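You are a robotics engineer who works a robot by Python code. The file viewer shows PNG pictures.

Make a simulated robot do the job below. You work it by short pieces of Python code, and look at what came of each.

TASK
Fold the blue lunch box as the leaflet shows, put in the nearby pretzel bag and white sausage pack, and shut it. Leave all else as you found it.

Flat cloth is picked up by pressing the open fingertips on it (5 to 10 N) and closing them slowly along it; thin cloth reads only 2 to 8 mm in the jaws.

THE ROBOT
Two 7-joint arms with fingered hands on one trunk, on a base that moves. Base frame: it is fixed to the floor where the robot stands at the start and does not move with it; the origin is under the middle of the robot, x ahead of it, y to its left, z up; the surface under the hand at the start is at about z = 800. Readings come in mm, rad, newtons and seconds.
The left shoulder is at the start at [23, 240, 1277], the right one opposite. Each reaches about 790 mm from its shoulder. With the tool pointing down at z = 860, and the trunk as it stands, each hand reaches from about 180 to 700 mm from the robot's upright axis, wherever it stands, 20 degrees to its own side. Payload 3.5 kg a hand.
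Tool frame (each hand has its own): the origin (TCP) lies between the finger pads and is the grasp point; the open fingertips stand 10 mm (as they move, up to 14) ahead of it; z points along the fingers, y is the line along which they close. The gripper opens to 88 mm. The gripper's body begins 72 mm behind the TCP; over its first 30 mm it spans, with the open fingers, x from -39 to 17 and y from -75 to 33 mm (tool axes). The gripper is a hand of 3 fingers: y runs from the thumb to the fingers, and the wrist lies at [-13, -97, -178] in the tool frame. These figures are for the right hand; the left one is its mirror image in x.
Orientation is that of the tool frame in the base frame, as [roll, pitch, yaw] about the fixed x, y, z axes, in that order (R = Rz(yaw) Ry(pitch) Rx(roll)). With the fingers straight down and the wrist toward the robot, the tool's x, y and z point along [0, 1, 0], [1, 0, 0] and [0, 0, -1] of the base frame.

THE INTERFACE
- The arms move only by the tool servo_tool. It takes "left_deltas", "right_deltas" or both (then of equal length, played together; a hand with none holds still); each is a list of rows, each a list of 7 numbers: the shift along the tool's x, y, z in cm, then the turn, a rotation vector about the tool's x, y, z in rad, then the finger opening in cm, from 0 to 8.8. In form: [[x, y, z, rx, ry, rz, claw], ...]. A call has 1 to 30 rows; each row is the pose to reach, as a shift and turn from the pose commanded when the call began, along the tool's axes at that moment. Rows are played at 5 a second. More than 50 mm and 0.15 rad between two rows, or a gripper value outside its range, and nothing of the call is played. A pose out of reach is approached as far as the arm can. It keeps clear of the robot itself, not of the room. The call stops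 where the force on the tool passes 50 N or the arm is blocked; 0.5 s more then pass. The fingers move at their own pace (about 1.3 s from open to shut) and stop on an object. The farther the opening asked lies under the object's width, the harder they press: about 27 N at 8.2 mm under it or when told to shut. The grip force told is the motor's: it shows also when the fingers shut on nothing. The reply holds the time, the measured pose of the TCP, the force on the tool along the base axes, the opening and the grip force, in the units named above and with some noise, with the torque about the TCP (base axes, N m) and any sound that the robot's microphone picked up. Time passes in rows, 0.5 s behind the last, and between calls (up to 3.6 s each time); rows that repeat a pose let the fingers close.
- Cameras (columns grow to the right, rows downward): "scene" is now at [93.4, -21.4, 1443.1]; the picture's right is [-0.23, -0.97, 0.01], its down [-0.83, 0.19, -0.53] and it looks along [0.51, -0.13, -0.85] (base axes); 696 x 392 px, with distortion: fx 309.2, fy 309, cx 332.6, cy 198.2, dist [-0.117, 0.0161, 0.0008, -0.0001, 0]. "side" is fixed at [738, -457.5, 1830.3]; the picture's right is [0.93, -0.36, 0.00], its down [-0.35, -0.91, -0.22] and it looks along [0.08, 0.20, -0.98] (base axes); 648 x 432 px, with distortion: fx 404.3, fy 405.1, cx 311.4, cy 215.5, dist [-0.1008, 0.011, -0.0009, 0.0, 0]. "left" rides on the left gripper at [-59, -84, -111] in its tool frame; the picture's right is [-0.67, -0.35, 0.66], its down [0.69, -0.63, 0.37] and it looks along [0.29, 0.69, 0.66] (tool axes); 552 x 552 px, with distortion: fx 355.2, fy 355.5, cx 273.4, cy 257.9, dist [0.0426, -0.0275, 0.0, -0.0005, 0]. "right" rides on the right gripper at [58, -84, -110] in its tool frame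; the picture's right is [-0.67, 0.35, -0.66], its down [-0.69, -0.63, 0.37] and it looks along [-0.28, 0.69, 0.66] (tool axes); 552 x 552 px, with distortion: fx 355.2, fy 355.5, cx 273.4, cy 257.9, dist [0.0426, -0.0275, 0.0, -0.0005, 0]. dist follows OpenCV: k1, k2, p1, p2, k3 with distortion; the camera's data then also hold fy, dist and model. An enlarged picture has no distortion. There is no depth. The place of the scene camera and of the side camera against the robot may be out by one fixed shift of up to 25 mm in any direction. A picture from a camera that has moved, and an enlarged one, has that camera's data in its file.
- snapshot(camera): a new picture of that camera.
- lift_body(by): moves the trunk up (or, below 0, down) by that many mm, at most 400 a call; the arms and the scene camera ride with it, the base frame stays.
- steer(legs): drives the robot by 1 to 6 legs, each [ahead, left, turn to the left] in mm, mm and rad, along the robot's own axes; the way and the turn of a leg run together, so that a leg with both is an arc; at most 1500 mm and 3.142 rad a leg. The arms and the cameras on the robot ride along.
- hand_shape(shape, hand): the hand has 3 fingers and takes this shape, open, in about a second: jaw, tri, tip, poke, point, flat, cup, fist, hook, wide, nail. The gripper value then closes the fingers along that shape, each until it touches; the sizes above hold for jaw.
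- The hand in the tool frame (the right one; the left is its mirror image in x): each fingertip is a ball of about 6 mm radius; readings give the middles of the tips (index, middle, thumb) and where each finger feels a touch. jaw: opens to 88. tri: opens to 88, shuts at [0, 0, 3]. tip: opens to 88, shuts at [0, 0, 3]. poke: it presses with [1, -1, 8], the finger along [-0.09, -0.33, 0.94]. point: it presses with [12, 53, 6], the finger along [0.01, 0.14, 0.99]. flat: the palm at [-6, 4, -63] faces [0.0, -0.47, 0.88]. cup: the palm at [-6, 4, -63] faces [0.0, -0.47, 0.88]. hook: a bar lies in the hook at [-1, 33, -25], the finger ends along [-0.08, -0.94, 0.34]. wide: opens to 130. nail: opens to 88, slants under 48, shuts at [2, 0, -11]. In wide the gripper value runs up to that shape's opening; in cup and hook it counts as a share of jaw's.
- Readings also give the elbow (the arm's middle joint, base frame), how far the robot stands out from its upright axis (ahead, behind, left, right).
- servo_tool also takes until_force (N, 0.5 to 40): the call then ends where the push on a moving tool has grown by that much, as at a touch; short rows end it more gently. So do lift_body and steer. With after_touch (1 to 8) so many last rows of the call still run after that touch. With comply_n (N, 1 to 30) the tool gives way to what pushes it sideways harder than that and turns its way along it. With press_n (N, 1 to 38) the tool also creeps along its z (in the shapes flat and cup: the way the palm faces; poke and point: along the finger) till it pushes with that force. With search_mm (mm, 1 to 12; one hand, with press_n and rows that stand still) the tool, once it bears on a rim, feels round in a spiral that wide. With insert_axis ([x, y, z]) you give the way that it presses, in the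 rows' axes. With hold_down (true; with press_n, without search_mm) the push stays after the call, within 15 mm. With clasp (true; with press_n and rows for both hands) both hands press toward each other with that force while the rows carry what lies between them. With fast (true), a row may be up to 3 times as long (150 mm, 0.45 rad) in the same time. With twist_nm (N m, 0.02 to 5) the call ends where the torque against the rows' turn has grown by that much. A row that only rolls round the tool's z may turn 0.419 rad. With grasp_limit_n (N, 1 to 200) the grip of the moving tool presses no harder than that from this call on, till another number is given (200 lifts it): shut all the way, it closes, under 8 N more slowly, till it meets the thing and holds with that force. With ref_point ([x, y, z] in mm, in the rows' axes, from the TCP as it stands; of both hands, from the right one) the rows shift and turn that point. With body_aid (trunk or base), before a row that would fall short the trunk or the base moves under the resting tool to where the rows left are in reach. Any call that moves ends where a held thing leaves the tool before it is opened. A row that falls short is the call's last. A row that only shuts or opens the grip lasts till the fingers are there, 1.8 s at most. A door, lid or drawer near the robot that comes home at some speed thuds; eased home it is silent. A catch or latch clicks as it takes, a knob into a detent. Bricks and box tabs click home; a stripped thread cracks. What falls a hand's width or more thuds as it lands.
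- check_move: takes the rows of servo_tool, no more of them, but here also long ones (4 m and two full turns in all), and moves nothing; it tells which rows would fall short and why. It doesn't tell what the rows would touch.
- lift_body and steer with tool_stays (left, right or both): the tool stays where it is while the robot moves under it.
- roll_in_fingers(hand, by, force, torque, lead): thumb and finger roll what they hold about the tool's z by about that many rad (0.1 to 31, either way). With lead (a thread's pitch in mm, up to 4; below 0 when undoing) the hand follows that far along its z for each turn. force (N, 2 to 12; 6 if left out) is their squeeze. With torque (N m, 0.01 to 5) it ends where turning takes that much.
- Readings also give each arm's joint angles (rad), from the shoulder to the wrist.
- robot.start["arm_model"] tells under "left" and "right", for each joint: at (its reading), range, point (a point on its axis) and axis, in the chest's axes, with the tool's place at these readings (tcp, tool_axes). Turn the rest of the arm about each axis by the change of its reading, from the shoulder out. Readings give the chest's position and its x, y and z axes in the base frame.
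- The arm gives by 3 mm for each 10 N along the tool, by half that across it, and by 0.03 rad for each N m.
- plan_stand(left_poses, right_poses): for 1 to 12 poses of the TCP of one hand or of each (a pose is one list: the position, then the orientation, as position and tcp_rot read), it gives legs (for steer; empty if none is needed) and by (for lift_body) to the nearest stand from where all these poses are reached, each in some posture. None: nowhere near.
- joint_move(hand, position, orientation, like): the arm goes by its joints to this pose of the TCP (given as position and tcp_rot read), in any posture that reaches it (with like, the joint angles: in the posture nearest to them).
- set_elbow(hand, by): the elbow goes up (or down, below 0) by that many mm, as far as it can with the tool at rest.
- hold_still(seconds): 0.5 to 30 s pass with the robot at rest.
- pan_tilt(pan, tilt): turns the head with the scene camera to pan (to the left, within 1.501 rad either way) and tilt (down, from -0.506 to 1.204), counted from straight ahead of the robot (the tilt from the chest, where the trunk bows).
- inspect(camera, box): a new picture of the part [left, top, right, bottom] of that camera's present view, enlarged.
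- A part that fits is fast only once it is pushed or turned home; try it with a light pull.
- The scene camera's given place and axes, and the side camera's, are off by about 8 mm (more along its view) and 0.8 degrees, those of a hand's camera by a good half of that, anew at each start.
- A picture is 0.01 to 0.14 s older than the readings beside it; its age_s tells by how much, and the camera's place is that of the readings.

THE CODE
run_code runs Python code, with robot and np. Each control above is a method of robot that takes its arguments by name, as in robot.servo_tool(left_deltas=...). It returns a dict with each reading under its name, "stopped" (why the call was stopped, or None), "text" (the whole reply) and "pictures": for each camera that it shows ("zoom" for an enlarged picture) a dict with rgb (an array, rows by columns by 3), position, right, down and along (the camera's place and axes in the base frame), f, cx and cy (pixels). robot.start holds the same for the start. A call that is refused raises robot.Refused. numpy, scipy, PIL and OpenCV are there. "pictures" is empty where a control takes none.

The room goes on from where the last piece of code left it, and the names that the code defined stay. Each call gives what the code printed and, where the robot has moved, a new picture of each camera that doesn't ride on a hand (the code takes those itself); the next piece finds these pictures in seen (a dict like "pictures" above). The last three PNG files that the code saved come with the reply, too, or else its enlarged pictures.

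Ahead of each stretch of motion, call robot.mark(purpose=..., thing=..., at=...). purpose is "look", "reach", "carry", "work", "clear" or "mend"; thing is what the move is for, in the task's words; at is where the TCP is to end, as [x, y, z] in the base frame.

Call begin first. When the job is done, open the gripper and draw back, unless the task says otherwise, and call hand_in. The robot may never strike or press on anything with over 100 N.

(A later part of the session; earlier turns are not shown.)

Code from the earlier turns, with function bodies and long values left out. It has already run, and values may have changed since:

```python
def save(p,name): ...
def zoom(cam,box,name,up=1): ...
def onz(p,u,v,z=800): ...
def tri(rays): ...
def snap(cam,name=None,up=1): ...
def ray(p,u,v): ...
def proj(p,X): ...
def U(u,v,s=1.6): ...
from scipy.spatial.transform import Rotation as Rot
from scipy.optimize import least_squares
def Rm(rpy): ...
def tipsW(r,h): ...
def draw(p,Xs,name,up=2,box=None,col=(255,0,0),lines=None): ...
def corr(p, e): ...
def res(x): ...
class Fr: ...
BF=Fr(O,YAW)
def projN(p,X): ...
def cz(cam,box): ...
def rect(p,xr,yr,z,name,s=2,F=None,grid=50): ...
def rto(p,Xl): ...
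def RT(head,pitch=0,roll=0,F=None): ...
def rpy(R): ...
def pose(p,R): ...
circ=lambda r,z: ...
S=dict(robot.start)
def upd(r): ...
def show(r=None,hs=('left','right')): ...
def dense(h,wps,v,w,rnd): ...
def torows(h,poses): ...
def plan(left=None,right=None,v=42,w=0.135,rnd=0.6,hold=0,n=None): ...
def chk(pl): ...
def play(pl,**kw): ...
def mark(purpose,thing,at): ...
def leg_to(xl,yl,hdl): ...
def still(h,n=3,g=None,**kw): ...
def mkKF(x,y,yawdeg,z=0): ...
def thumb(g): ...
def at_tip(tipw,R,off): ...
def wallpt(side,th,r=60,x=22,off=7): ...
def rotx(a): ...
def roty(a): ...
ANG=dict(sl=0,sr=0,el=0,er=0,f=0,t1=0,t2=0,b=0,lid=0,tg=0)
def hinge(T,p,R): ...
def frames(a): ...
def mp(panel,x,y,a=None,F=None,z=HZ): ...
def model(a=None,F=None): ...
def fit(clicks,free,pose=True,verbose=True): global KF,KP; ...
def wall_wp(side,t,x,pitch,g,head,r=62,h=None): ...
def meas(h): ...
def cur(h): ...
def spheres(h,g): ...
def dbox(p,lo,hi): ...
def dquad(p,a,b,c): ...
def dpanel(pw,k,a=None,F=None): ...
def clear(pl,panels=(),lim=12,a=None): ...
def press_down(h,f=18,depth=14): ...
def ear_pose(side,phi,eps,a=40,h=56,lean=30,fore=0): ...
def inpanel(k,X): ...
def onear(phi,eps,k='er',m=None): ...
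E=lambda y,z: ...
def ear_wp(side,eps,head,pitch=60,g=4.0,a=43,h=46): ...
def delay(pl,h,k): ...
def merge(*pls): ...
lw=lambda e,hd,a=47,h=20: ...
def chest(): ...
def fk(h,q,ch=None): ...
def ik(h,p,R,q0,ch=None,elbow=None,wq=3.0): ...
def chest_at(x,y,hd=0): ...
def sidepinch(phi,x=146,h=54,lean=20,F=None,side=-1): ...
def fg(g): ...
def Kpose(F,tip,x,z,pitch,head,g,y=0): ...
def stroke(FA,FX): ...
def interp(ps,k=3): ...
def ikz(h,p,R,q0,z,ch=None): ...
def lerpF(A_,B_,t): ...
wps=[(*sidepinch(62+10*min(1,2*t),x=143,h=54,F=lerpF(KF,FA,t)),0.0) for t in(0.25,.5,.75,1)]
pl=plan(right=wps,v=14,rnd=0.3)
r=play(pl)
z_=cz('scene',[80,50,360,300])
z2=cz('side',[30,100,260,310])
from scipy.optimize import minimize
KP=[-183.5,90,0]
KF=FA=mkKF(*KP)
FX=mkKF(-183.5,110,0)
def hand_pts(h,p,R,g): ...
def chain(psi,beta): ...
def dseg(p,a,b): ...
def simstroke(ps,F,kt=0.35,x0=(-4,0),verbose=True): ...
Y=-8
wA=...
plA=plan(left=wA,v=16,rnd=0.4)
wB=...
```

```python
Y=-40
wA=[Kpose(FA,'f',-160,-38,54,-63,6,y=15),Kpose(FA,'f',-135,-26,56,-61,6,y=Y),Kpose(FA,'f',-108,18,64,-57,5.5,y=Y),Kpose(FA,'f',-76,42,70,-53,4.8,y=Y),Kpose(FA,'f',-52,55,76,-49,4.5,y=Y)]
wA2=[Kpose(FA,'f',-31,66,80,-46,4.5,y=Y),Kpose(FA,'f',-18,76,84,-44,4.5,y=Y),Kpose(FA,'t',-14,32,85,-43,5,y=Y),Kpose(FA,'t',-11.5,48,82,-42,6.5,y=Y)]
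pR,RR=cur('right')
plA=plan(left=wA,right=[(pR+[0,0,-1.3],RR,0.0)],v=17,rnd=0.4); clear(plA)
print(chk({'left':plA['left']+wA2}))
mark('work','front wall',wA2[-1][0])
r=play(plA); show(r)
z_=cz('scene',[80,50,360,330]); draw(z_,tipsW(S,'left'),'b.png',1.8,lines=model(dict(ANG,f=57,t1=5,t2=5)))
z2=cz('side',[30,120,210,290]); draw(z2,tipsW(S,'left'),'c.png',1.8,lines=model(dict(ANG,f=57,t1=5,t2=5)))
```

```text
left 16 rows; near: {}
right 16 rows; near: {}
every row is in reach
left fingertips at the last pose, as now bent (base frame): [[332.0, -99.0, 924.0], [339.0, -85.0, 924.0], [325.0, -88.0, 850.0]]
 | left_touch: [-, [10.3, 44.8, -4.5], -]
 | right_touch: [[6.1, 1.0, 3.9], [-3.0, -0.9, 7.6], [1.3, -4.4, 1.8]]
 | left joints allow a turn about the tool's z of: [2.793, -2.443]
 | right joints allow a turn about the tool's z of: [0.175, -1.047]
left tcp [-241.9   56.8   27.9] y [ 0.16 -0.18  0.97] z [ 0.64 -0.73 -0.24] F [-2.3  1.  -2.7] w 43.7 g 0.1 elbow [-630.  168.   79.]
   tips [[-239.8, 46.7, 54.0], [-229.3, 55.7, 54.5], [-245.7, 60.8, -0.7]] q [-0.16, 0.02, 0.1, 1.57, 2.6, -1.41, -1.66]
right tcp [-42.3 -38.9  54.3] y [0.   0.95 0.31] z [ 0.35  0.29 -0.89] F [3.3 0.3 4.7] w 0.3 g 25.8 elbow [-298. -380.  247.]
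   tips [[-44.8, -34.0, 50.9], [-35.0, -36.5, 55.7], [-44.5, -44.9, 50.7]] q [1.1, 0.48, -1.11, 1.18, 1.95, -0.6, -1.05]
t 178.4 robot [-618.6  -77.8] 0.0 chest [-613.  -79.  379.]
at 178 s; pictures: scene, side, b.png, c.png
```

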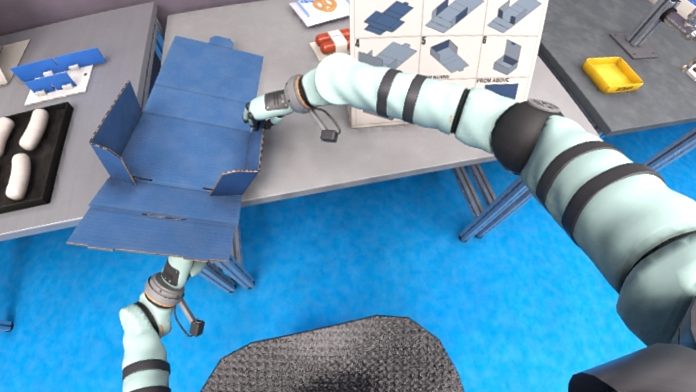

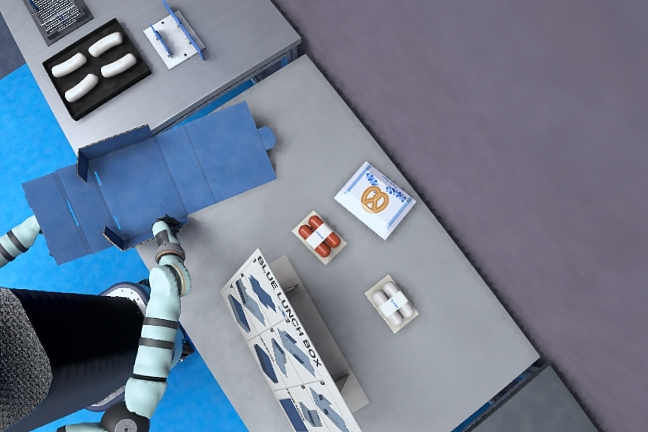

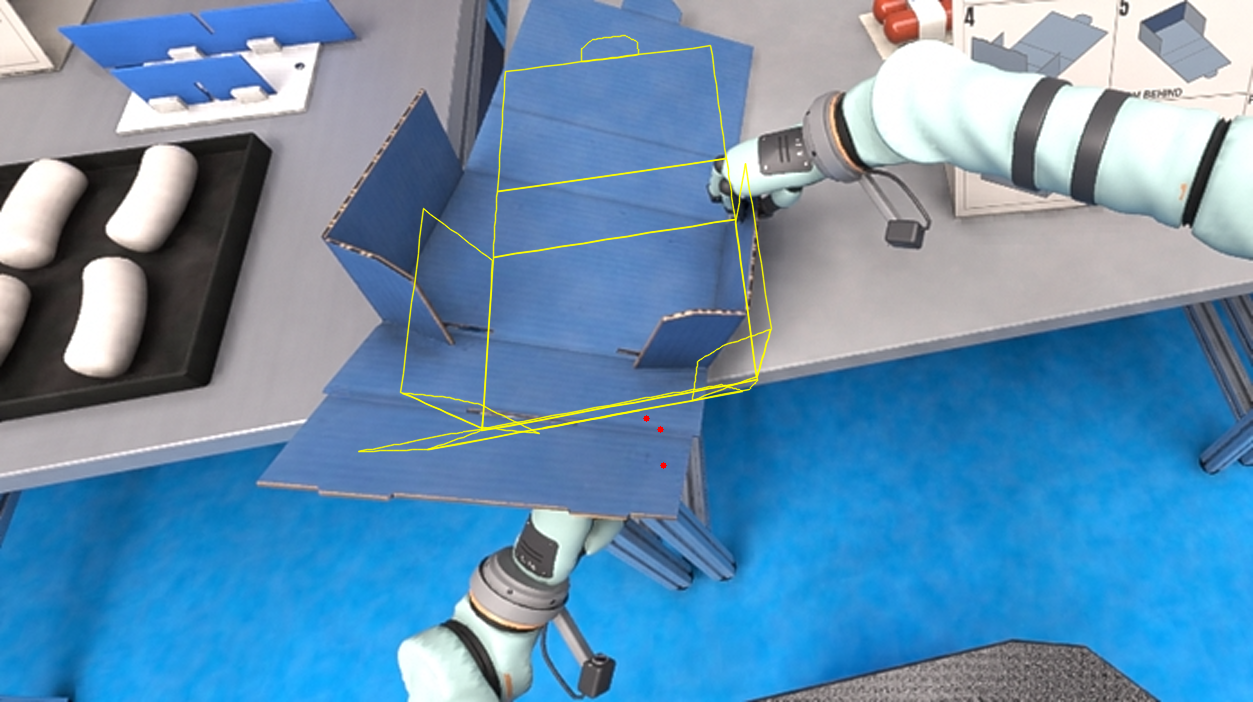

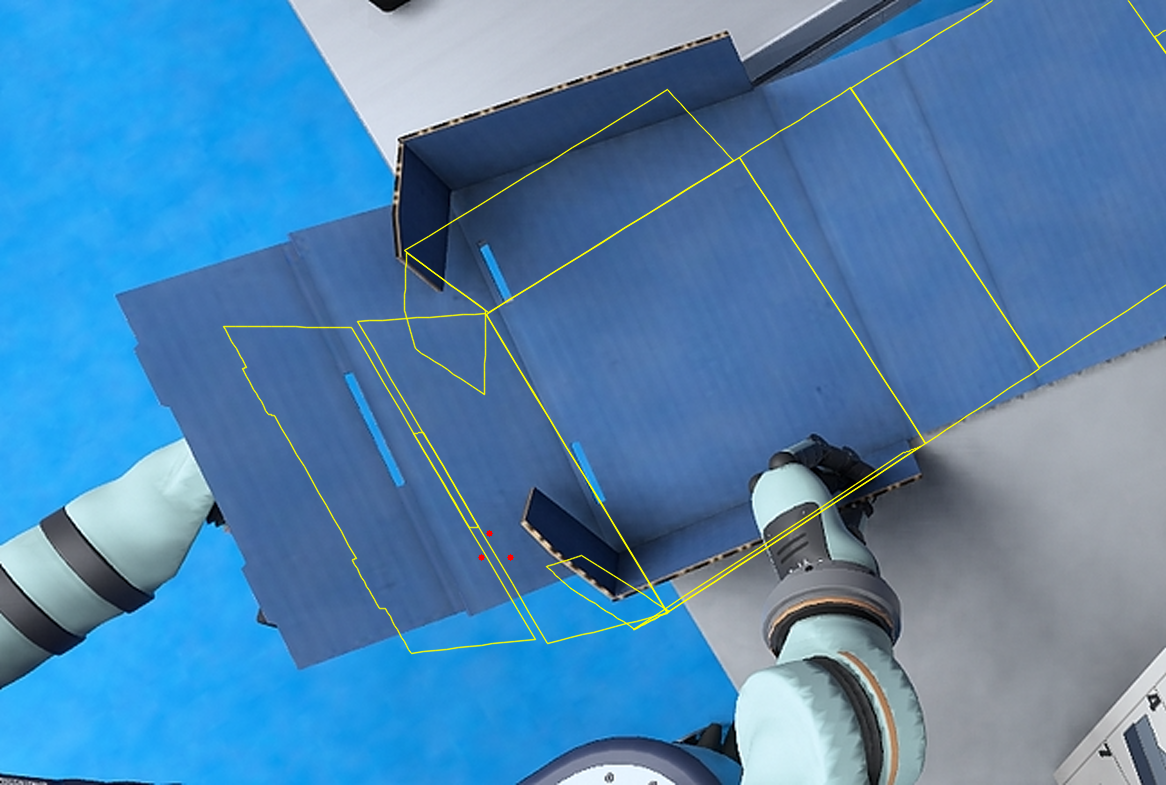

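```python
class Fr6(Fr):
    def __init__(s,v): s.o=BF.w(v[:3]); s.R=BF.R@Rot.from_euler('xyz',v[3:6],degrees=True).as_matrix(); s.yaw=BF.yaw+np.radians(v[5]); s.v=np.array(v)
def fit6(clicks,free,v0):
    def un(x):
        a=dict(ANG); a.update({k:x[6+i] for i,k in enumerate(free)}); return a,Fr6(x[:6])
    def rs(x):
        a,F=un(x); r=[]
        for p,up,L in clicks:
            for pan,px,py,u,v in L:
                X=mp(pan,px,py,a,F); r+=list((proj(p,X)-U(u,v,up))/p['f']*np.linalg.norm(X-p['position']))
        return np.r_[r,(x[:6]-v0)*1e-3,[(x[6+i]-ANG[k])*2e-3 for i,k in enumerate(free)]]
    s=least_squares(rs,np.r_[v0,[ANG[k] for k in free]],loss='soft_l1',f_scale=1.5)
    a,F=un(s.x); print('pose6',s.x[:6].round(1),{k:round(float(v),1) for k,v in a.items()},'\nres',s.fun[:-6-len(free)].round(1)); return a,F
a6,F6=fit6([(z_,1.8,[('sl',173,189.5,423,90),('sl',0.5,189.5,325,237),('sl',173,112,464,170),('t2',-162,105.6,257,485),('t2',-162,-105.6,678,518),('f',-80.3,112.7,323,391),('f',-80.3,-112.7,701,436),('lid',434,-111.5,753,47),('er',-58,-115,635,367),('sr',0.5,-189.5,745,314),('el',-58,115,453,343)]),
(z2,1.8,[('sl',173,189.5,728,32),('sl',0.5,189.5,398,139),('sl',173,112,751,89),('t2',-162,105.6,117,295),('t2',-162,-105.6,299,668),('f',-80.3,112.7,289,235),('f',-80.3,-112.7,470,616),('sr',173,-189.5,920,476),('sr',0.5,-189.5,616,600),('er',-58,-115,534,488),('el',-58,115,442,290),('base',5,79.8,484,244)])],['sl','sr','el','er','f','t2','b'],np.array([-183,110,50,15,10,-10.]))
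for k,x_,y_ in(('base',0,112),('base',177,112),('base',0,-112),('base',177,-112),('f',-80,112),('lid',434,111),('lid',434,-111)): print(k,x_,y_,BF.l(mp(k,x_,y_,a6,F6)).round(0))
print(S['right_wrist_torque'],S['left_wrist_torque'])
```

```text
pose6 [-161.2  117.    65.5   18.8   10.4   -8.9] {'sl': 77.1, 'sr': 74.3, 'el': 68.0, 'er': 68.4, 'f': 15.9, 't1': 0.0, 't2': 2.1, 'b': 11.2, 'lid': 0.0, 'tg': 0.0} 
res [ 0.  -0.8 -1.8  0.2 -1.6  3.1  2.2 -1.  -0.8  0.4  0.8 -0.2 -1.4 -0.2  0.7  0.1  0.5 -0.1  1.8 -0.8  0.1 -0.1 -0.3  1.3  0.1  1.1  0.8  0.3  0.4  0.3  0.8
  0.2 -0.4 -0.4 -0.4 -0.5  0.1 -0.5 -2.6 -0.1  0.3  0.3 -0.1 -0.4 -1.6 -1.6]
base 0 112 [-138.  220.  102.]
base 177 112 [ 34. 194.  70.]
base 0 -112 [-184.   13.   31.]
base 177 -112 [-12. -14.  -1.]
f -80 112 [-211.  225.  136.]
lid 434 111 [284. 137.  71.]
lid 434 -111 [239. -69.   0.]
[0.19, 0.08, 0.03] [-0.05, -0.1, 0.01]
at 178 s; pictures: none, as the robot has not moved
```

```python
FB=mkKF(-183.5,60,0)
mark('mend','blue lunch box: set it flat again',sidepinch(72,x=143,h=54,F=FB)[0])
pR,RR=cur('right')
wl=[Kpose(FA,'f',-76,42,70,-53,4.8,y=Y-12),Kpose(FA,'f',-108,14,64,-57,5.5,y=Y-25),Kpose(FA,'f',-135,-32,56,-61,6,y=Y-30)]
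pl=merge(plan(left=wl,v=14,rnd=0.4),plan(right=[(pR+BF.R@[0,-30,1.3],RR,0.0)],n=4))
print(chk(pl)); r=play(pl); show(r)
KF=FB; KP=[-183.5,60,0]
z_=cz('scene',[80,50,360,330]); draw(z_,tipsW(S,'left'),'b.png',1.8,lines=model())
z2=cz('side',[30,100,280,330]); draw(z2,tipsW(S,'left'),'c.png',1.8,lines=model())
```

```text
every row is in reach
left fingertips at the last pose, as now bent (base frame): [[206.0, -147.0, 762.0], [216.0, -137.0, 762.0], [187.0, -119.0, 716.0]]
right fingertips at the last pose, as now bent (base frame): [[497.0, -162.0, 850.0], [507.0, -163.0, 855.0], [501.0, -172.0, 850.0]]
 | right_touch: [[5.2, -0.1, 4.2], [-4.7, -1.0, 4.6], [2.2, -4.3, 2.6]]
 | left joints allow a turn about the tool's z of: [6.283, -1.222]
 | right joints allow a turn about the tool's z of: [0.175, -1.571]
left tcp [-328.8   37.9  -60.3] y [ 0.27 -0.49  0.83] z [ 0.4  -0.72 -0.56] F [-0.1 -0.4  0.7] w 58.3 g 0.3 elbow [-671.  219.   94.]
   tips [[-321.8, 15.9, -32.4], [-308.6, 21.7, -33.5], [-337.6, 53.6, -91.5]] q [-0.3, 0.2, -0.1, 1.6, 2.39, -1.31, -1.66]
right tcp [-43.6 -69.1  53.9] y [-0.    0.95  0.31] z [ 0.35  0.29 -0.89] F [-0.2  0.9 -0.1] w 0.3 g 25.9 elbow [-303. -403.  246.]
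   tips [[-47.8, -65.6, 49.0], [-36.7, -65.6, 53.8], [-46.3, -75.0, 49.3]] q [1.07, 0.55, -1.08, 1.24, 1.97, -0.64, -1.08]
t 181.0 robot [-618.6  -77.8] 0.0 chest [-613.  -79.  379.]
at 181 s; pictures: scene, side, b.png, c.png
```

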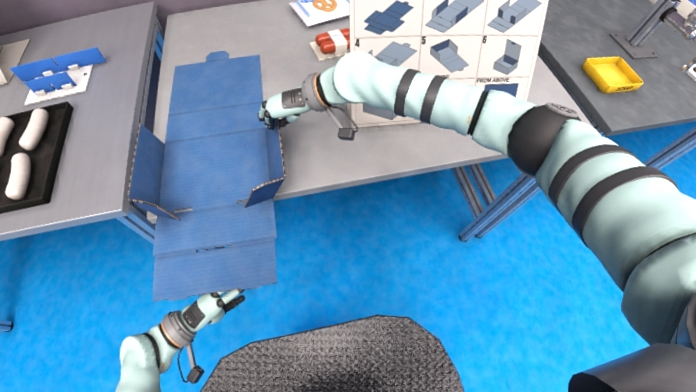

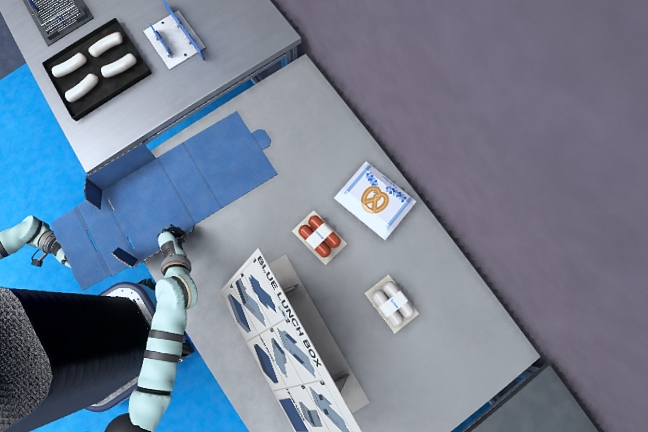

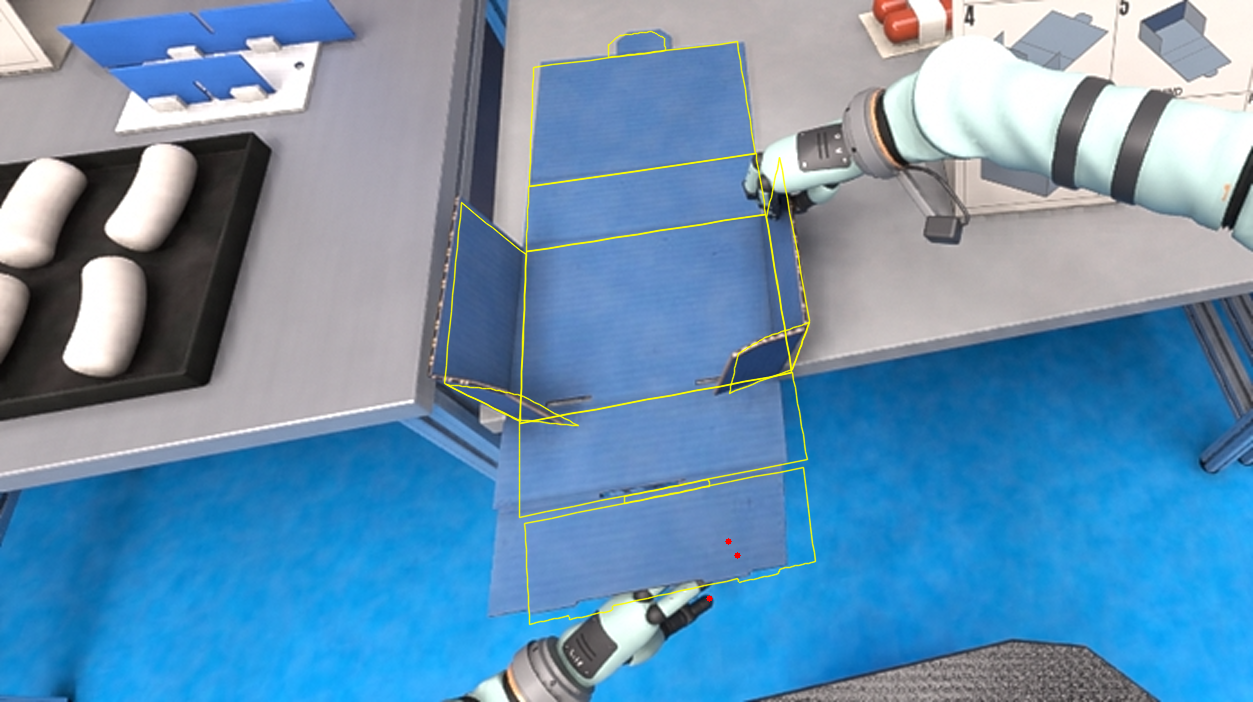

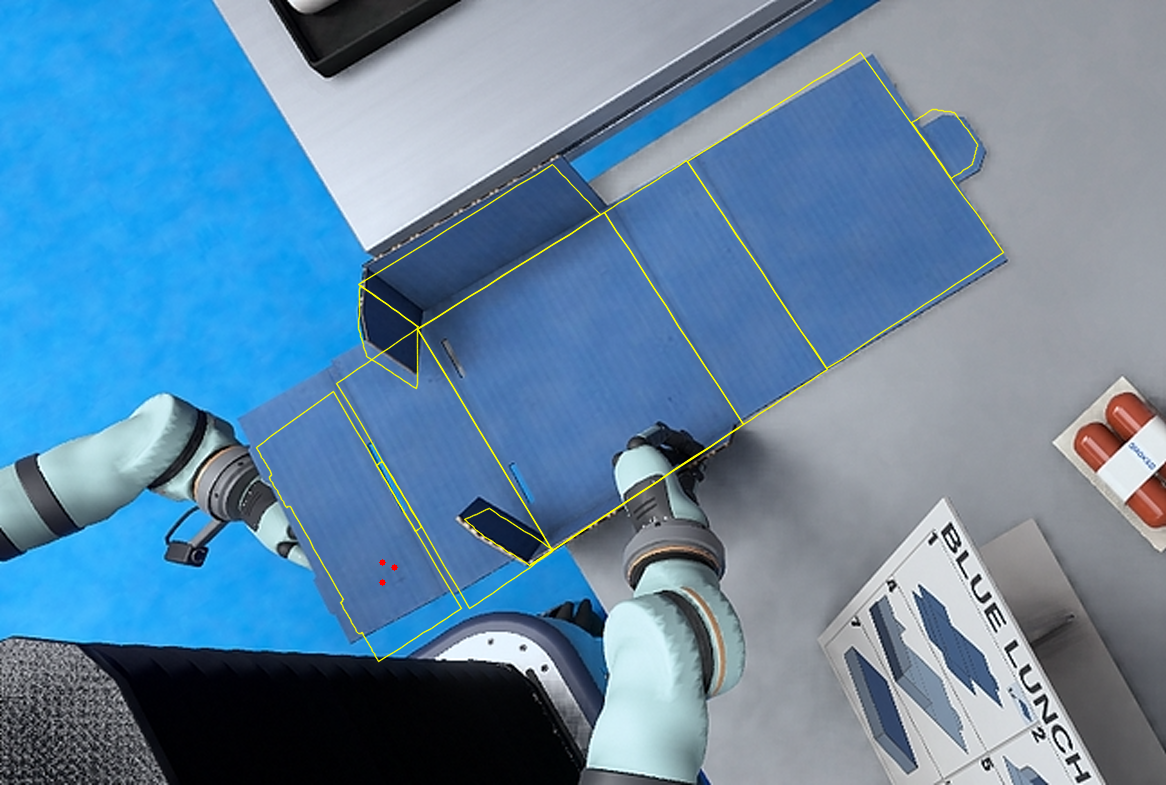

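```python
ANG['f']=4
fit([(z_,1.8,[('sl',173,189.5,458,198),('sl',0.5,189.5,430,376),('t2',-162,105.6,488,616),('t2',-162,-105.6,786,566),('lid',434,111.5,541,63),('er',-58,-115,715,394),('base',5,43.6,591,398)]),
(z2,1.8,[('sl',173,189.5,561,154),('sl',173,112,607,204),('sl',0.5,189.5,362,267),('t2',-162,105.6,239,418),('t2',-162,-105.6,352,642),('lid',434,111.5,873,54),('lid',434,-111.5,1008,260),('er',-58,-115,478,498),('base',5,79.8,444,340)])],['sl','sr','er','f'])
pR,RR=cur('right'); print(inpanel('sr',pR))
for hd,x_,y_,roll in((85,112,-40,0),(75,112,-40,0),(80,118,-45,0)):
    Rh=RT(hd,2.5,F=KF); P=KF.w((x_,y_,8))
    q,e=ik('right',P,Rh,np.array(S['right_joint angles'])); pts=fk('right',q)[2]
    print(hd,q.round(2),round(e,1),np.linalg.norm(pts[5]-pts[1]).round(),KF.l(pts[[3,5]]).round(0).tolist()); clear({'right':[(P,Rh,8.8)]},('f','t2','sr','er'),lim=30,a=dict(ANG,f=90,t2=10,sr=66))
```

```text
pose [-180.5   71.9   -2.6] {'sl': 77.9, 'sr': 66.2, 'el': 67.8, 'er': 67.7, 'f': 2.3, 't1': 0.0, 't2': 0.0, 'b': 0.0, 'lid': 0.0, 'tg': 0.0} 
res [ 0.1 -3.5 -0.6 -0.7  1.1 -0.6  0.4 -1.5 -0.3 -2.6 -0.   0.  -0.4 -0.7 -0.9  1.1 -1.1  1.6 -0.4 -0.3  0.2  0.2 -0.7 -0.4 -0.4  0.5 -1.7  0.5 -0.2 -0.2 -0.7
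 -0.5]
[ 143.18  -169.615    1.577]
85 [ 1.3   0.1  -1.22  0.64  2.04 -0.94 -0.7 ] 0.0 575.0 [[-88.0, -329.0, 267.0], [115.0, -145.0, 181.0]]
right 1 rows; near: {'idx-table': (1.2, 0), 'mid-table': (0.2, 0), 'thumb-table': (-3.2, 0), 'thumb-sr': (14.7, 0), 'thumb2-table': (21.0, 0), 'thumb2-sr': (24.3, 0), 'pip-table': (28.2, 0), 'cuff-sr': (29.6, 0), 'cam-t2': (20.7, 0), 'cam-sr': (26.5, 0)}
75 [ 1.31  0.18 -1.35  0.83  1.87 -0.75 -0.37] 0.0 561.0 [[-81.0, -351.0, 272.0], [97.0, -144.0, 181.0]]
right 1 rows; near: {'idx-table': (1.2, 0), 'mid-table': (0.2, 0), 'thumb-table': (-3.2, 0), 'thumb-sr': (16.2, 0), 'thumb2-table': (21.0, 0), 'thumb2-sr': (25.6, 0), 'pip-table': (28.2, 0), 'cuff-sr': (29.4, 0), 'cam-f': (27.1, 0), 'cam-t2': (3.1, 0)}
80 [ 1.3   0.14 -1.27  0.71  1.99 -0.86 -0.58] 0.0 570.0 [[-84.0, -341.0, 269.0], [112.0, -150.0, 181.0]]
right 1 rows; near: {'idx-table': (1.2, 0), 'mid-table': (0.2, 0), 'thumb-table': (-3.2, 0), 'thumb-sr': (10.3, 0), 'thumb2-table': (21.0, 0), 'thumb2-sr': (20.2, 0), 'thenar-sr': (27.3, 0), 'pip-table': (28.2, 0), 'cuff-sr': (26.6, 0), 'cam-t2': (19.0, 0), 'cam-sr': (26.9, 0)}
at 181 s; pictures: none, as the robot has not moved
```

```python
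Rh=RT(82,2.5,F=KF); P=KF.w((110,-38,15)); ANG['sr']=64
wr=[(pR,RR,2.0),(pR-RR[:,2]*42,RR,3.5),(KF.w((120,-75,120)),RT(84,8,F=KF),6.5),(KF.w((110,-40,70)),Rh,8.8),(P,Rh,8.8,28)]
pl=plan(right=wr,v=35,rnd=0.35); clear(pl,('sr','er')); print(chk(pl))
mark('mend','blue lunch box: hold the bottom down',P)
r=play(pl); r=press_down('right',24); show(r); print(S['right_wrist_torque'])
Y=-30
wA=[Kpose(KF,'f',-108,16,64,-57,5.5,y=Y-15),Kpose(KF,'f',-76,42,70,-53,4.8,y=Y),Kpose(KF,'f',-52,53,74,-49,4.5,y=Y)]
plA=plan(left=wA,v=15,rnd=0.4); clear(plA); print(chk(plA))
z_=cz('scene',[80,50,360,330]); draw(z_,tipsW(S,'right'),'b.png',1.8,lines=model())
```

```text
right 11 rows; near: {'idx-sr': (3.9, 0), 'mid-sr': (5.0, 0), 'thumb-sr': (-1.1, 0), 'thumb2-sr': (6.2, 0), 'idx-table': (8.2, 10), 'mid-table': (7.2, 10), 'thumb-table': (3.8, 10)}
every row is in reach
right fingertips at the last pose, as now bent (base frame): [[445.0, -75.0, 812.0], [457.0, -74.0, 813.0], [448.0, -84.0, 813.0]]
 | left_mean force: [0.07, -0.07, -0.13]
 | right_mean force: [0.55, -0.39, 17.84]
 | right_still pressing with: 24
 | right_touch: [-, [-8.0, 51.8, 8.8], [0.4, -51.7, 4.1]]
 | right joints allow a turn about the tool's z of: [0.175, -0.175]
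left tcp [-330.7   38.5  -59.8] y [ 0.27 -0.49  0.83] z [ 0.4  -0.72 -0.56] F [-0.5  0.4  0.1] w 58.3 g 0.0 elbow [-670.  220.   95.]
   tips [[-323.8, 16.5, -31.9], [-310.6, 22.4, -33.0], [-339.5, 54.2, -91.0]] q [-0.3, 0.2, -0.1, 1.59, 2.39, -1.32, -1.67]
right tcp [-69.3  31.1   1.8] y [0.18 0.98 0.05] z [ 0.01  0.05 -1.  ] F [ 0.5 -1.2 23. ] w 84.0 g 0.0 elbow [-284. -254.  269.]
   tips [[-66.2, 79.3, 7.1], [-50.6, 77.8, 8.3], [-78.7, -19.9, 5.5]] q [1.31, 0.11, -1.27, 0.67, 2.02, -0.87, -0.63]
t 187.1 robot [-618.6  -77.8] 0.0 chest [-616.  -79.  380.]
[-0.05, -0.08, 0.0]
left 10 rows; near: {}
every row is in reach
left fingertips at the last pose, as now bent (base frame): [[289.0, -107.0, 861.0], [299.0, -96.0, 860.0], [275.0, -90.0, 792.0]]
at 187 s; pictures: scene, side, b.png
```

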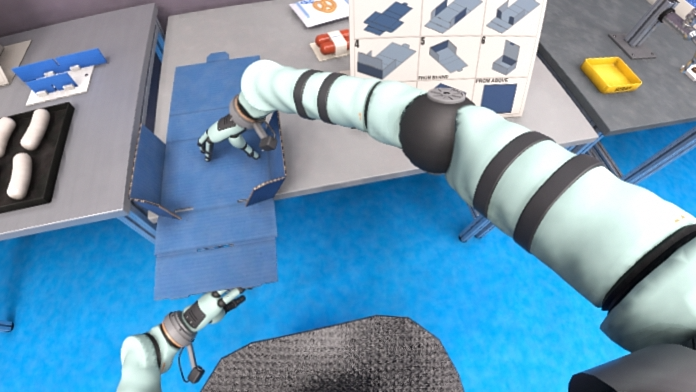

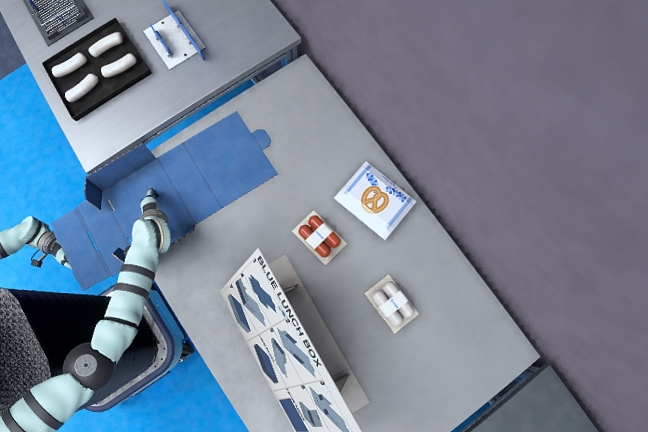

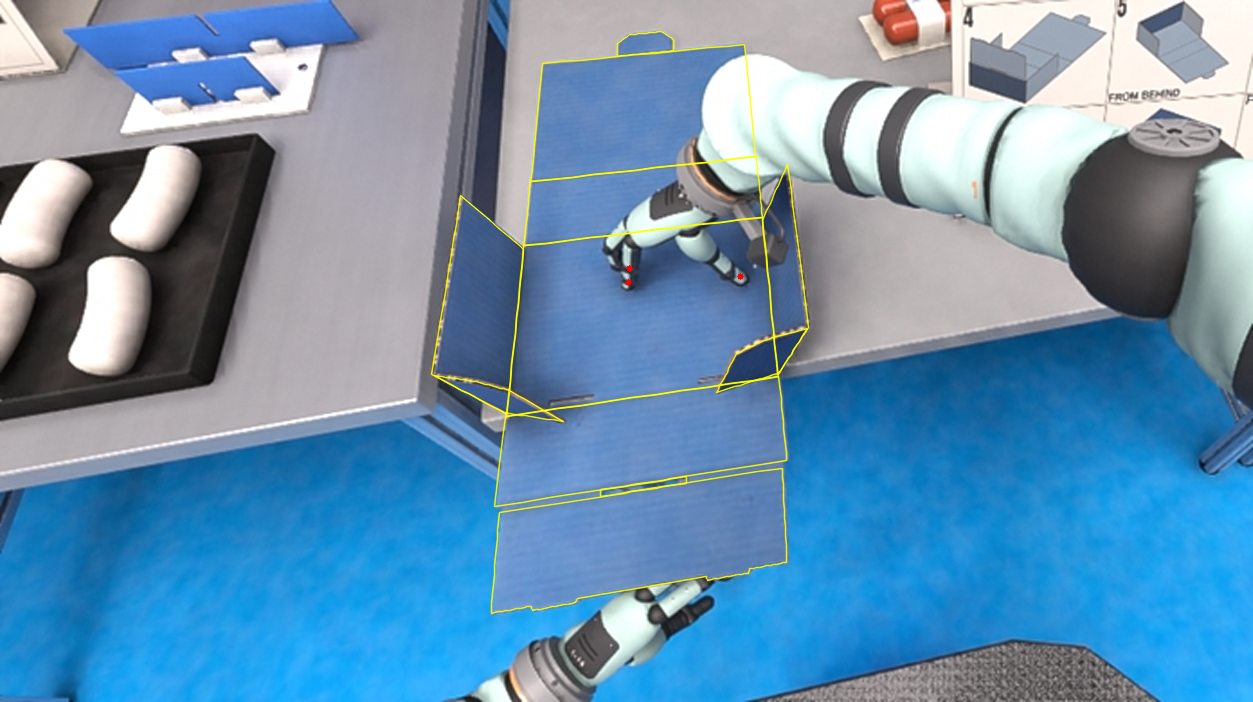

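```python
mark('work','front wall',wA[-1][0])
r=play(plA); show(r)
z_=cz('scene',[80,50,360,330]); draw(z_,tipsW(S,'left'),'b.png',1.8,lines=model(dict(ANG,f=55,t1=3,t2=3)))
z2=cz('side',[30,120,210,290]); draw(z2,tipsW(S,'left'),'c.png',1.8,lines=model(dict(ANG,f=55,t1=3,t2=3)))
```

```text
| left_touch: [-, [12.3, 44.8, -6.5], -]
 | right_still pressing with: 24
 | right_touch: [-, [-7.2, 51.8, 8.7], [-0.3, -53.5, 2.2]]
 | left joints allow a turn about the tool's z of: [6.283, -2.443]
left tcp [-242.2   52.6   24.8] y [ 0.17 -0.22  0.96] z [ 0.59 -0.76 -0.27] F [-2.4 -0.3 -1.9] w 43.3 g 0.2 elbow [-623.  197.   77.]
   tips [[-239.5, 41.5, 50.6], [-228.9, 50.3, 49.8], [-246.2, 57.0, -3.4]] q [-0.14, 0.1, 0.02, 1.56, 2.62, -1.34, -1.68]
right tcp [-69.3  31.1   1. ] y [0.19 0.98 0.06] z [ 0.02  0.06 -1.  ] F [ 0.8 -2.1 23.9] w 84.7 g 0.1 elbow [-283. -256.  270.]
   tips [[-66.0, 79.2, 7.2], [-50.4, 77.6, 8.5], [-79.1, -21.2, 6.7]] q [1.3, 0.12, -1.26, 0.68, 2.02, -0.86, -0.65]
t 189.6 robot [-618.6  -77.8] 0.0 chest [-617.  -79.  380.]
at 190 s; pictures: scene, side, b.png, c.png
```

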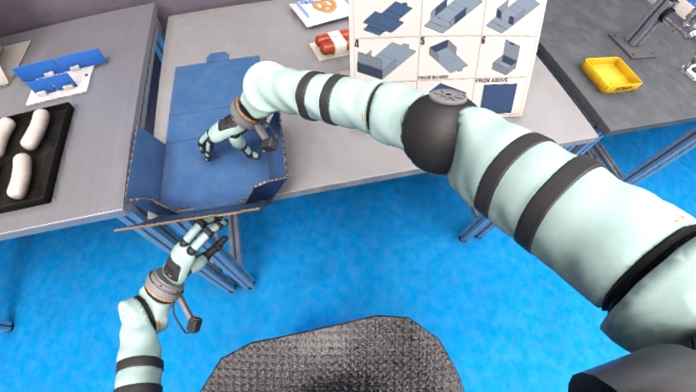

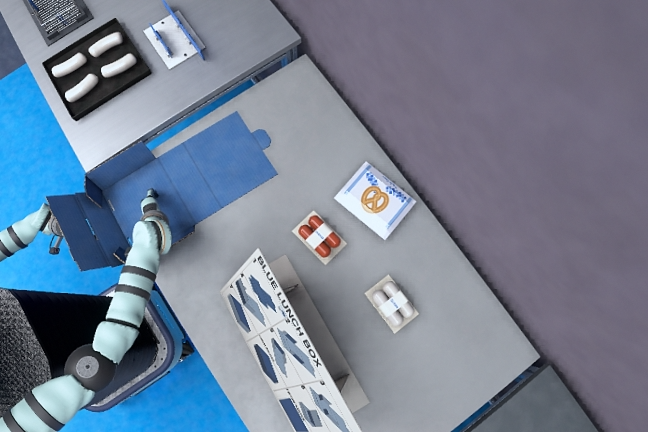

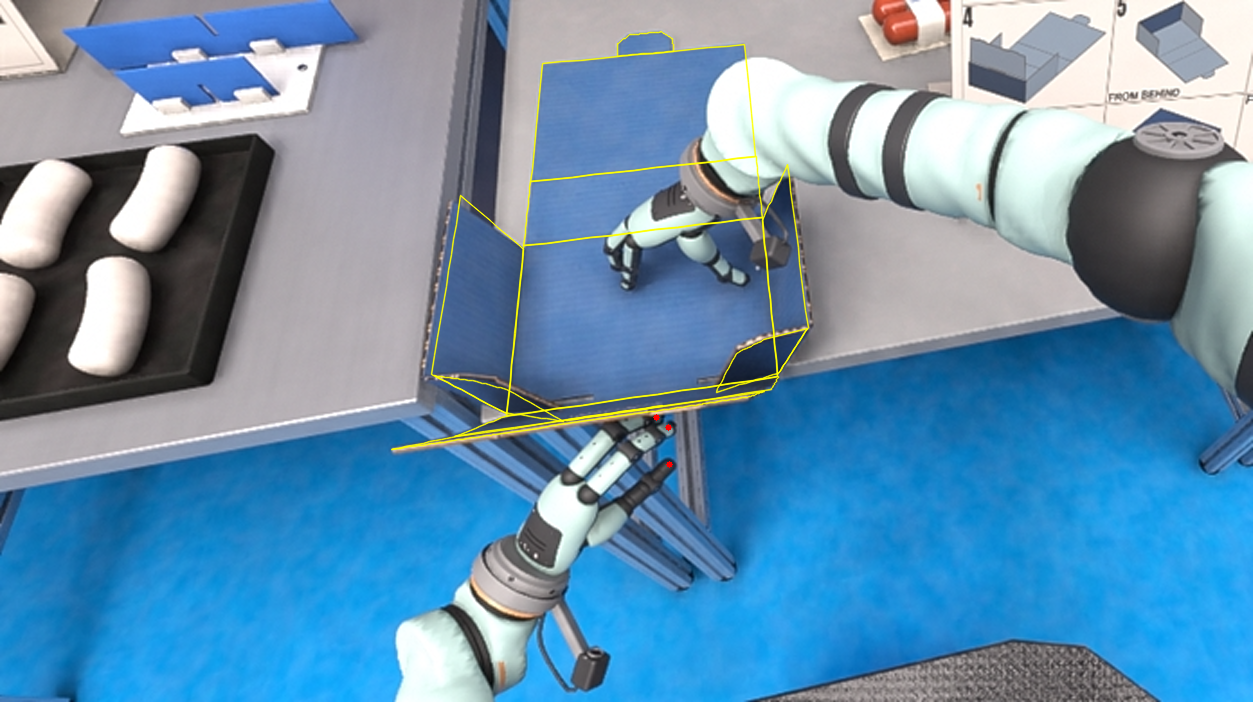

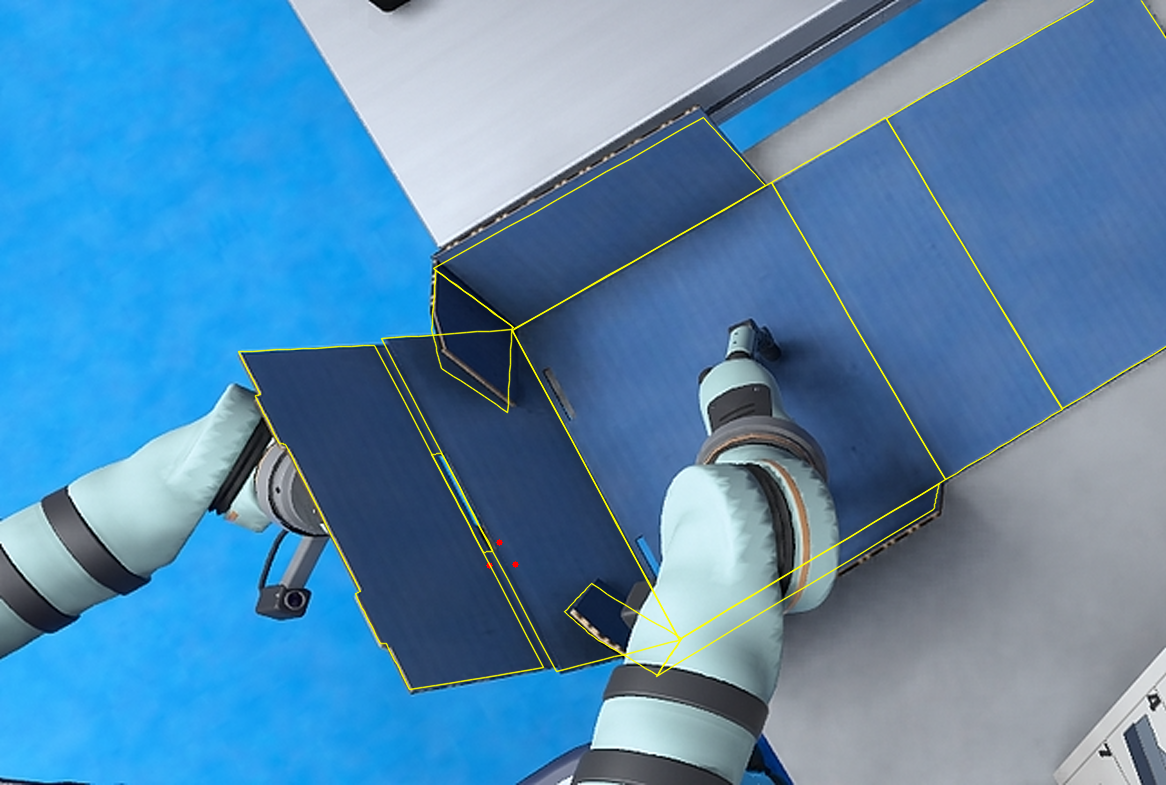

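```python
wA=[Kpose(KF,'f',-34,64,77,-46,4.5,y=Y),Kpose(KF,'f',-14.5,69,80,-44,4.5,y=Y)]
plA=plan(left=wA,v=9,rnd=0.4,hold=2); print(chk(plA))
r=play(plA); show(r); print(KF.l(tipsW(S,'left')))
z_=cz('scene',[80,50,360,330]); draw(z_,tipsW(S,'left'),'b.png',1.8,lines=model(dict(ANG,f=90,t1=2,t2=2,el=90,er=90,sl=73,sr=62)))
z2=cz('side',[30,120,210,290]); draw(z2,tipsW(S,'left'),'c.png',1.8,lines=model(dict(ANG,f=90,t1=2,t2=2,el=90,er=90,sl=73,sr=62)))
p=cz('right',[0,0,552,552]); draw(p,[],'a.png',1.6)
```

```text
every row is in reach
left fingertips at the last pose, as now bent (base frame): [[326.0, -98.0, 870.0], [334.0, -86.0, 869.0], [320.0, -88.0, 815.0]]
 | left_mean force: [-3.98, -0.37, -1.34]
 | left_touch: [-, [11.1, 27.1, 9.7], -]
 | right_mean force: [-0.15, -1.65, 24.73]
 | right_still pressing with: 24
 | right_touch: [-, [-7.6, 52.6, 9.0], [-0.4, -54.6, 3.4]]
 | left joints allow a turn about the tool's z of: [6.283, -2.443]
left tcp [-198.5   46.5   44.7] y [ 0.12 -0.13  0.98] z [ 0.68 -0.71 -0.17] F [-3.3  0.1 -2. ] w 44.2 g 0.1 elbow [-592.  168.   73.]
   tips [[-197.0, 37.8, 71.4], [-187.5, 47.0, 71.8], [-201.5, 49.5, 15.1]] q [-0.04, 0.01, 0.08, 1.48, 2.66, -1.33, -1.76]
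right tcp [-69.1  31.    1.2] y [0.18 0.98 0.06] z [ 0.02  0.06 -1.  ] F [-0.5 -1.  24.2] w 85.0 g 0.1 elbow [-283. -256.  270.]
   tips [[-66.2, 79.2, 7.4], [-50.6, 77.7, 8.7], [-78.8, -21.6, 6.2]] q [1.3, 0.12, -1.26, 0.68, 2.02, -0.86, -0.65]
t 191.3 robot [-618.7  -77.7] 0.0 chest [-617.  -79.  380.]
[[-14.943 -34.829  71.421]
 [ -5.858 -25.256  71.787]
 [-19.953 -23.366  15.088]]
at 191 s; pictures: scene, side, b.png, c.png, a.png
```

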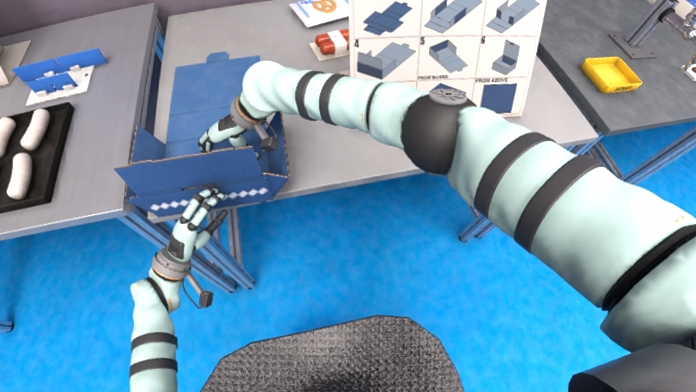

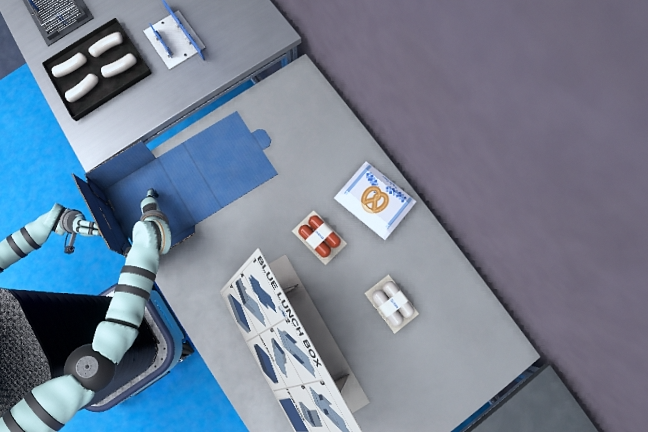

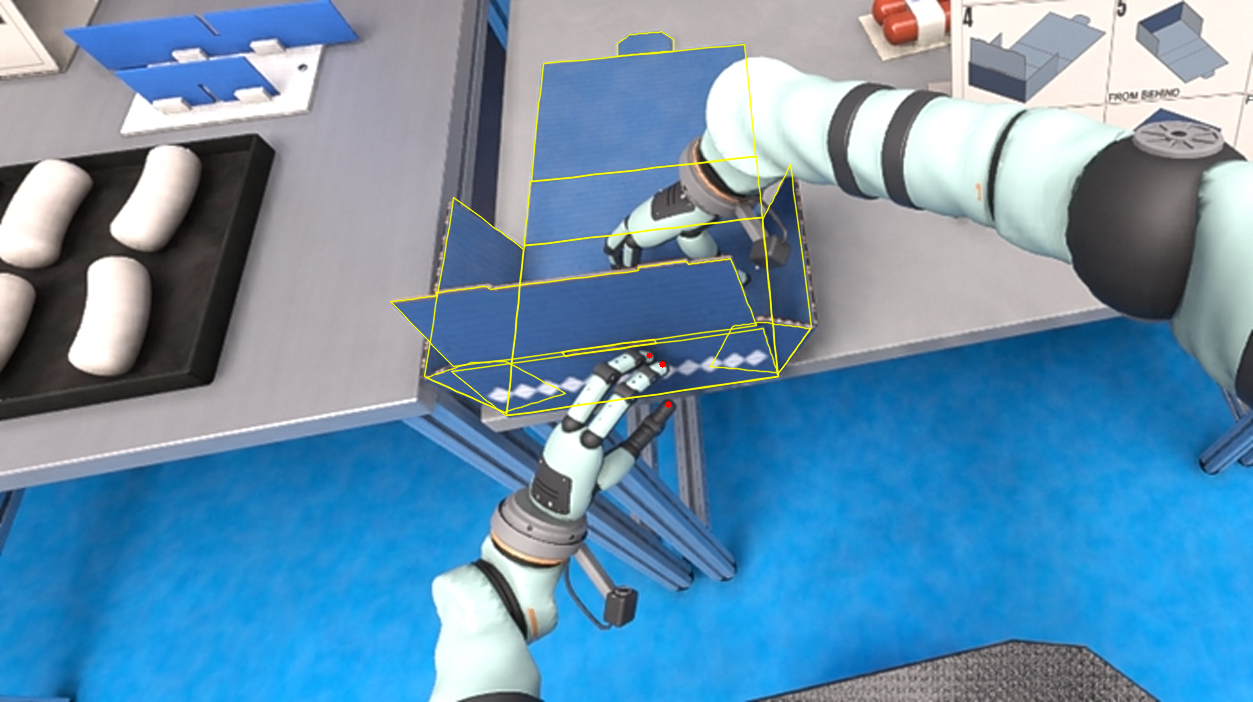

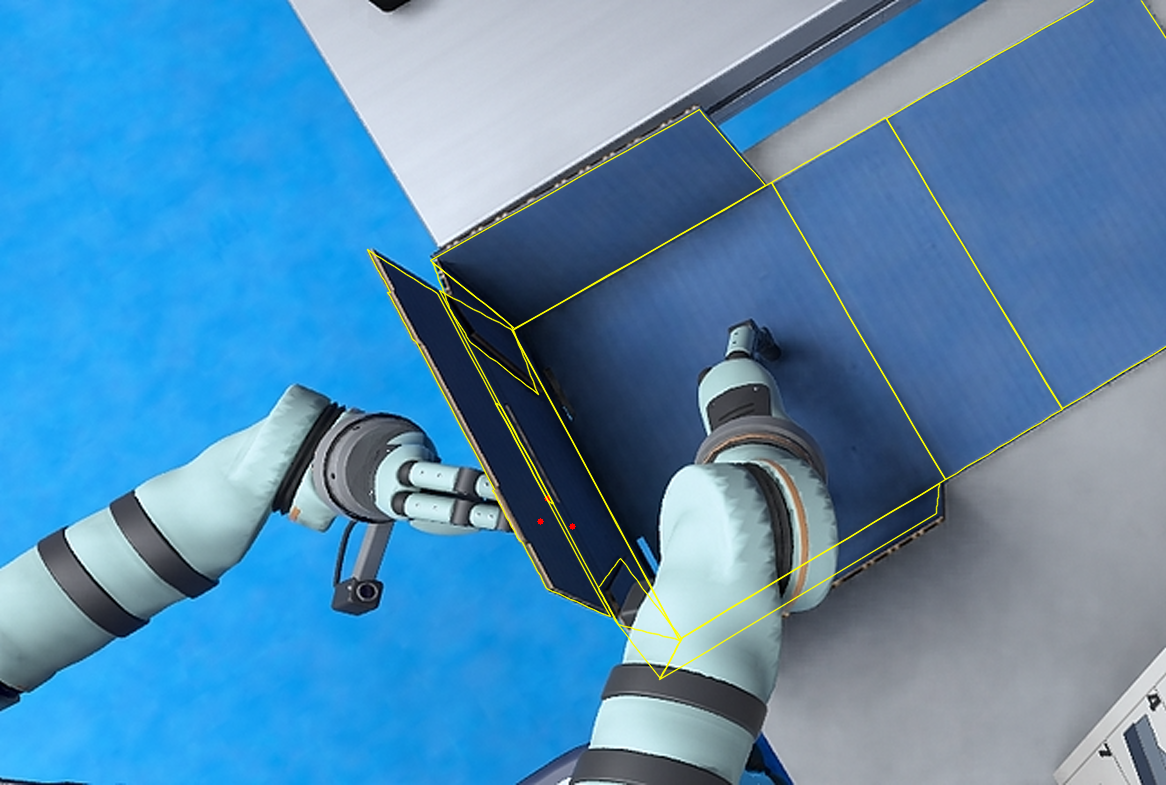

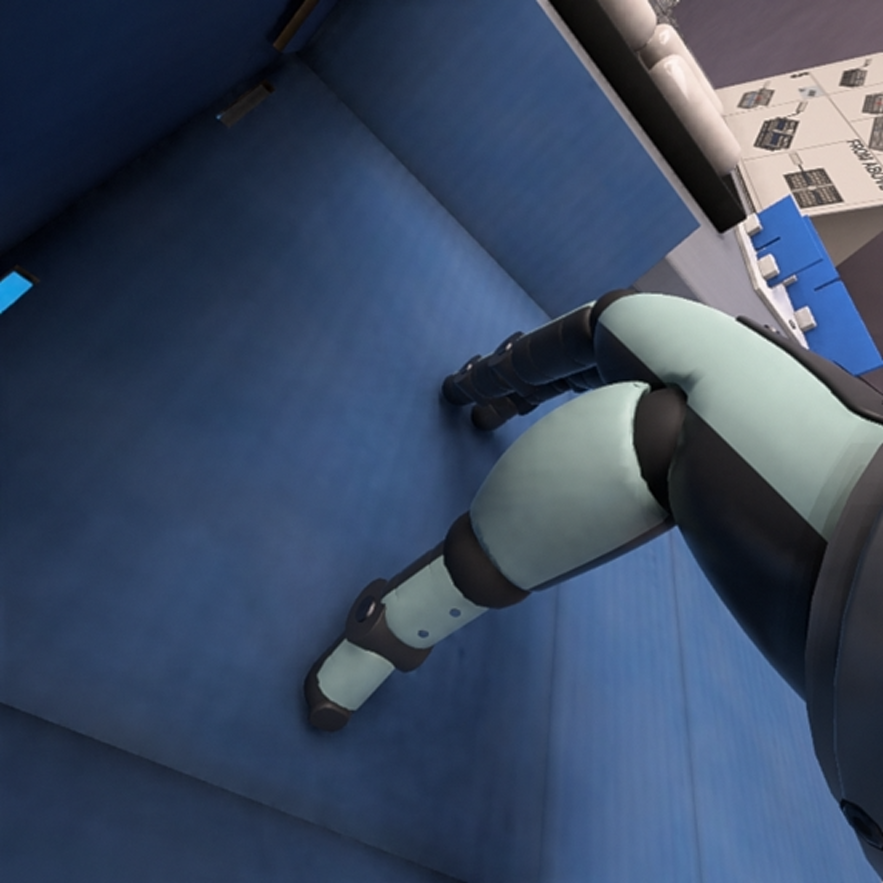

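```python
wA=[Kpose(KF,'f',-36,62,77,-46,4.5,y=Y),Kpose(KF,'f',-58,48,74,-48,4.5,y=Y-8),Kpose(KF,'f',-70,34,72,-50,4.5,y=Y-22)]
plA=plan(left=wA,v=18,rnd=0.4); print(chk(plA))
mark('clear','front wall',wA[-1][0])
r=play(plA); show(r,('left',))
z_=cz('scene',[80,50,360,330]); draw(z_,tipsW(S,'left'),'b.png',1.8,lines=model(dict(ANG,f=46,t1=1,t2=1,sl=73,sr=61)))
z2=cz('side',[30,120,210,290]); draw(z2,tipsW(S,'left'),'c.png',1.8,lines=model(dict(ANG,f=46,t1=1,t2=1,sl=73,sr=61)))
```

```text
every row is in reach
left fingertips at the last pose, as now bent (base frame): [[272.0, -129.0, 832.0], [281.0, -118.0, 832.0], [261.0, -114.0, 778.0]]
 | right_still pressing with: 24
 | right_touch: [-, [-7.9, 53.5, 8.7], [0.4, -53.3, 1.9]]
 | left joints allow a turn about the tool's z of: [6.283, -2.443]
left tcp [-260.2   31.7    6.3] y [ 0.19 -0.24  0.95] z [ 0.57 -0.76 -0.31] F [-0.2  0.   0.3] w 44.5 g 0.1 elbow [-634.  189.   79.]
   tips [[-256.6, 19.9, 32.0], [-245.4, 29.0, 31.4], [-264.8, 37.9, -22.2]] q [-0.18, 0.08, -0.02, 1.55, 2.58, -1.34, -1.72]
t 193.5 robot [-618.7  -77.7] 0.0 chest [-616.  -79.  380.]
at 194 s; pictures: scene, side, b.png, c.png
```

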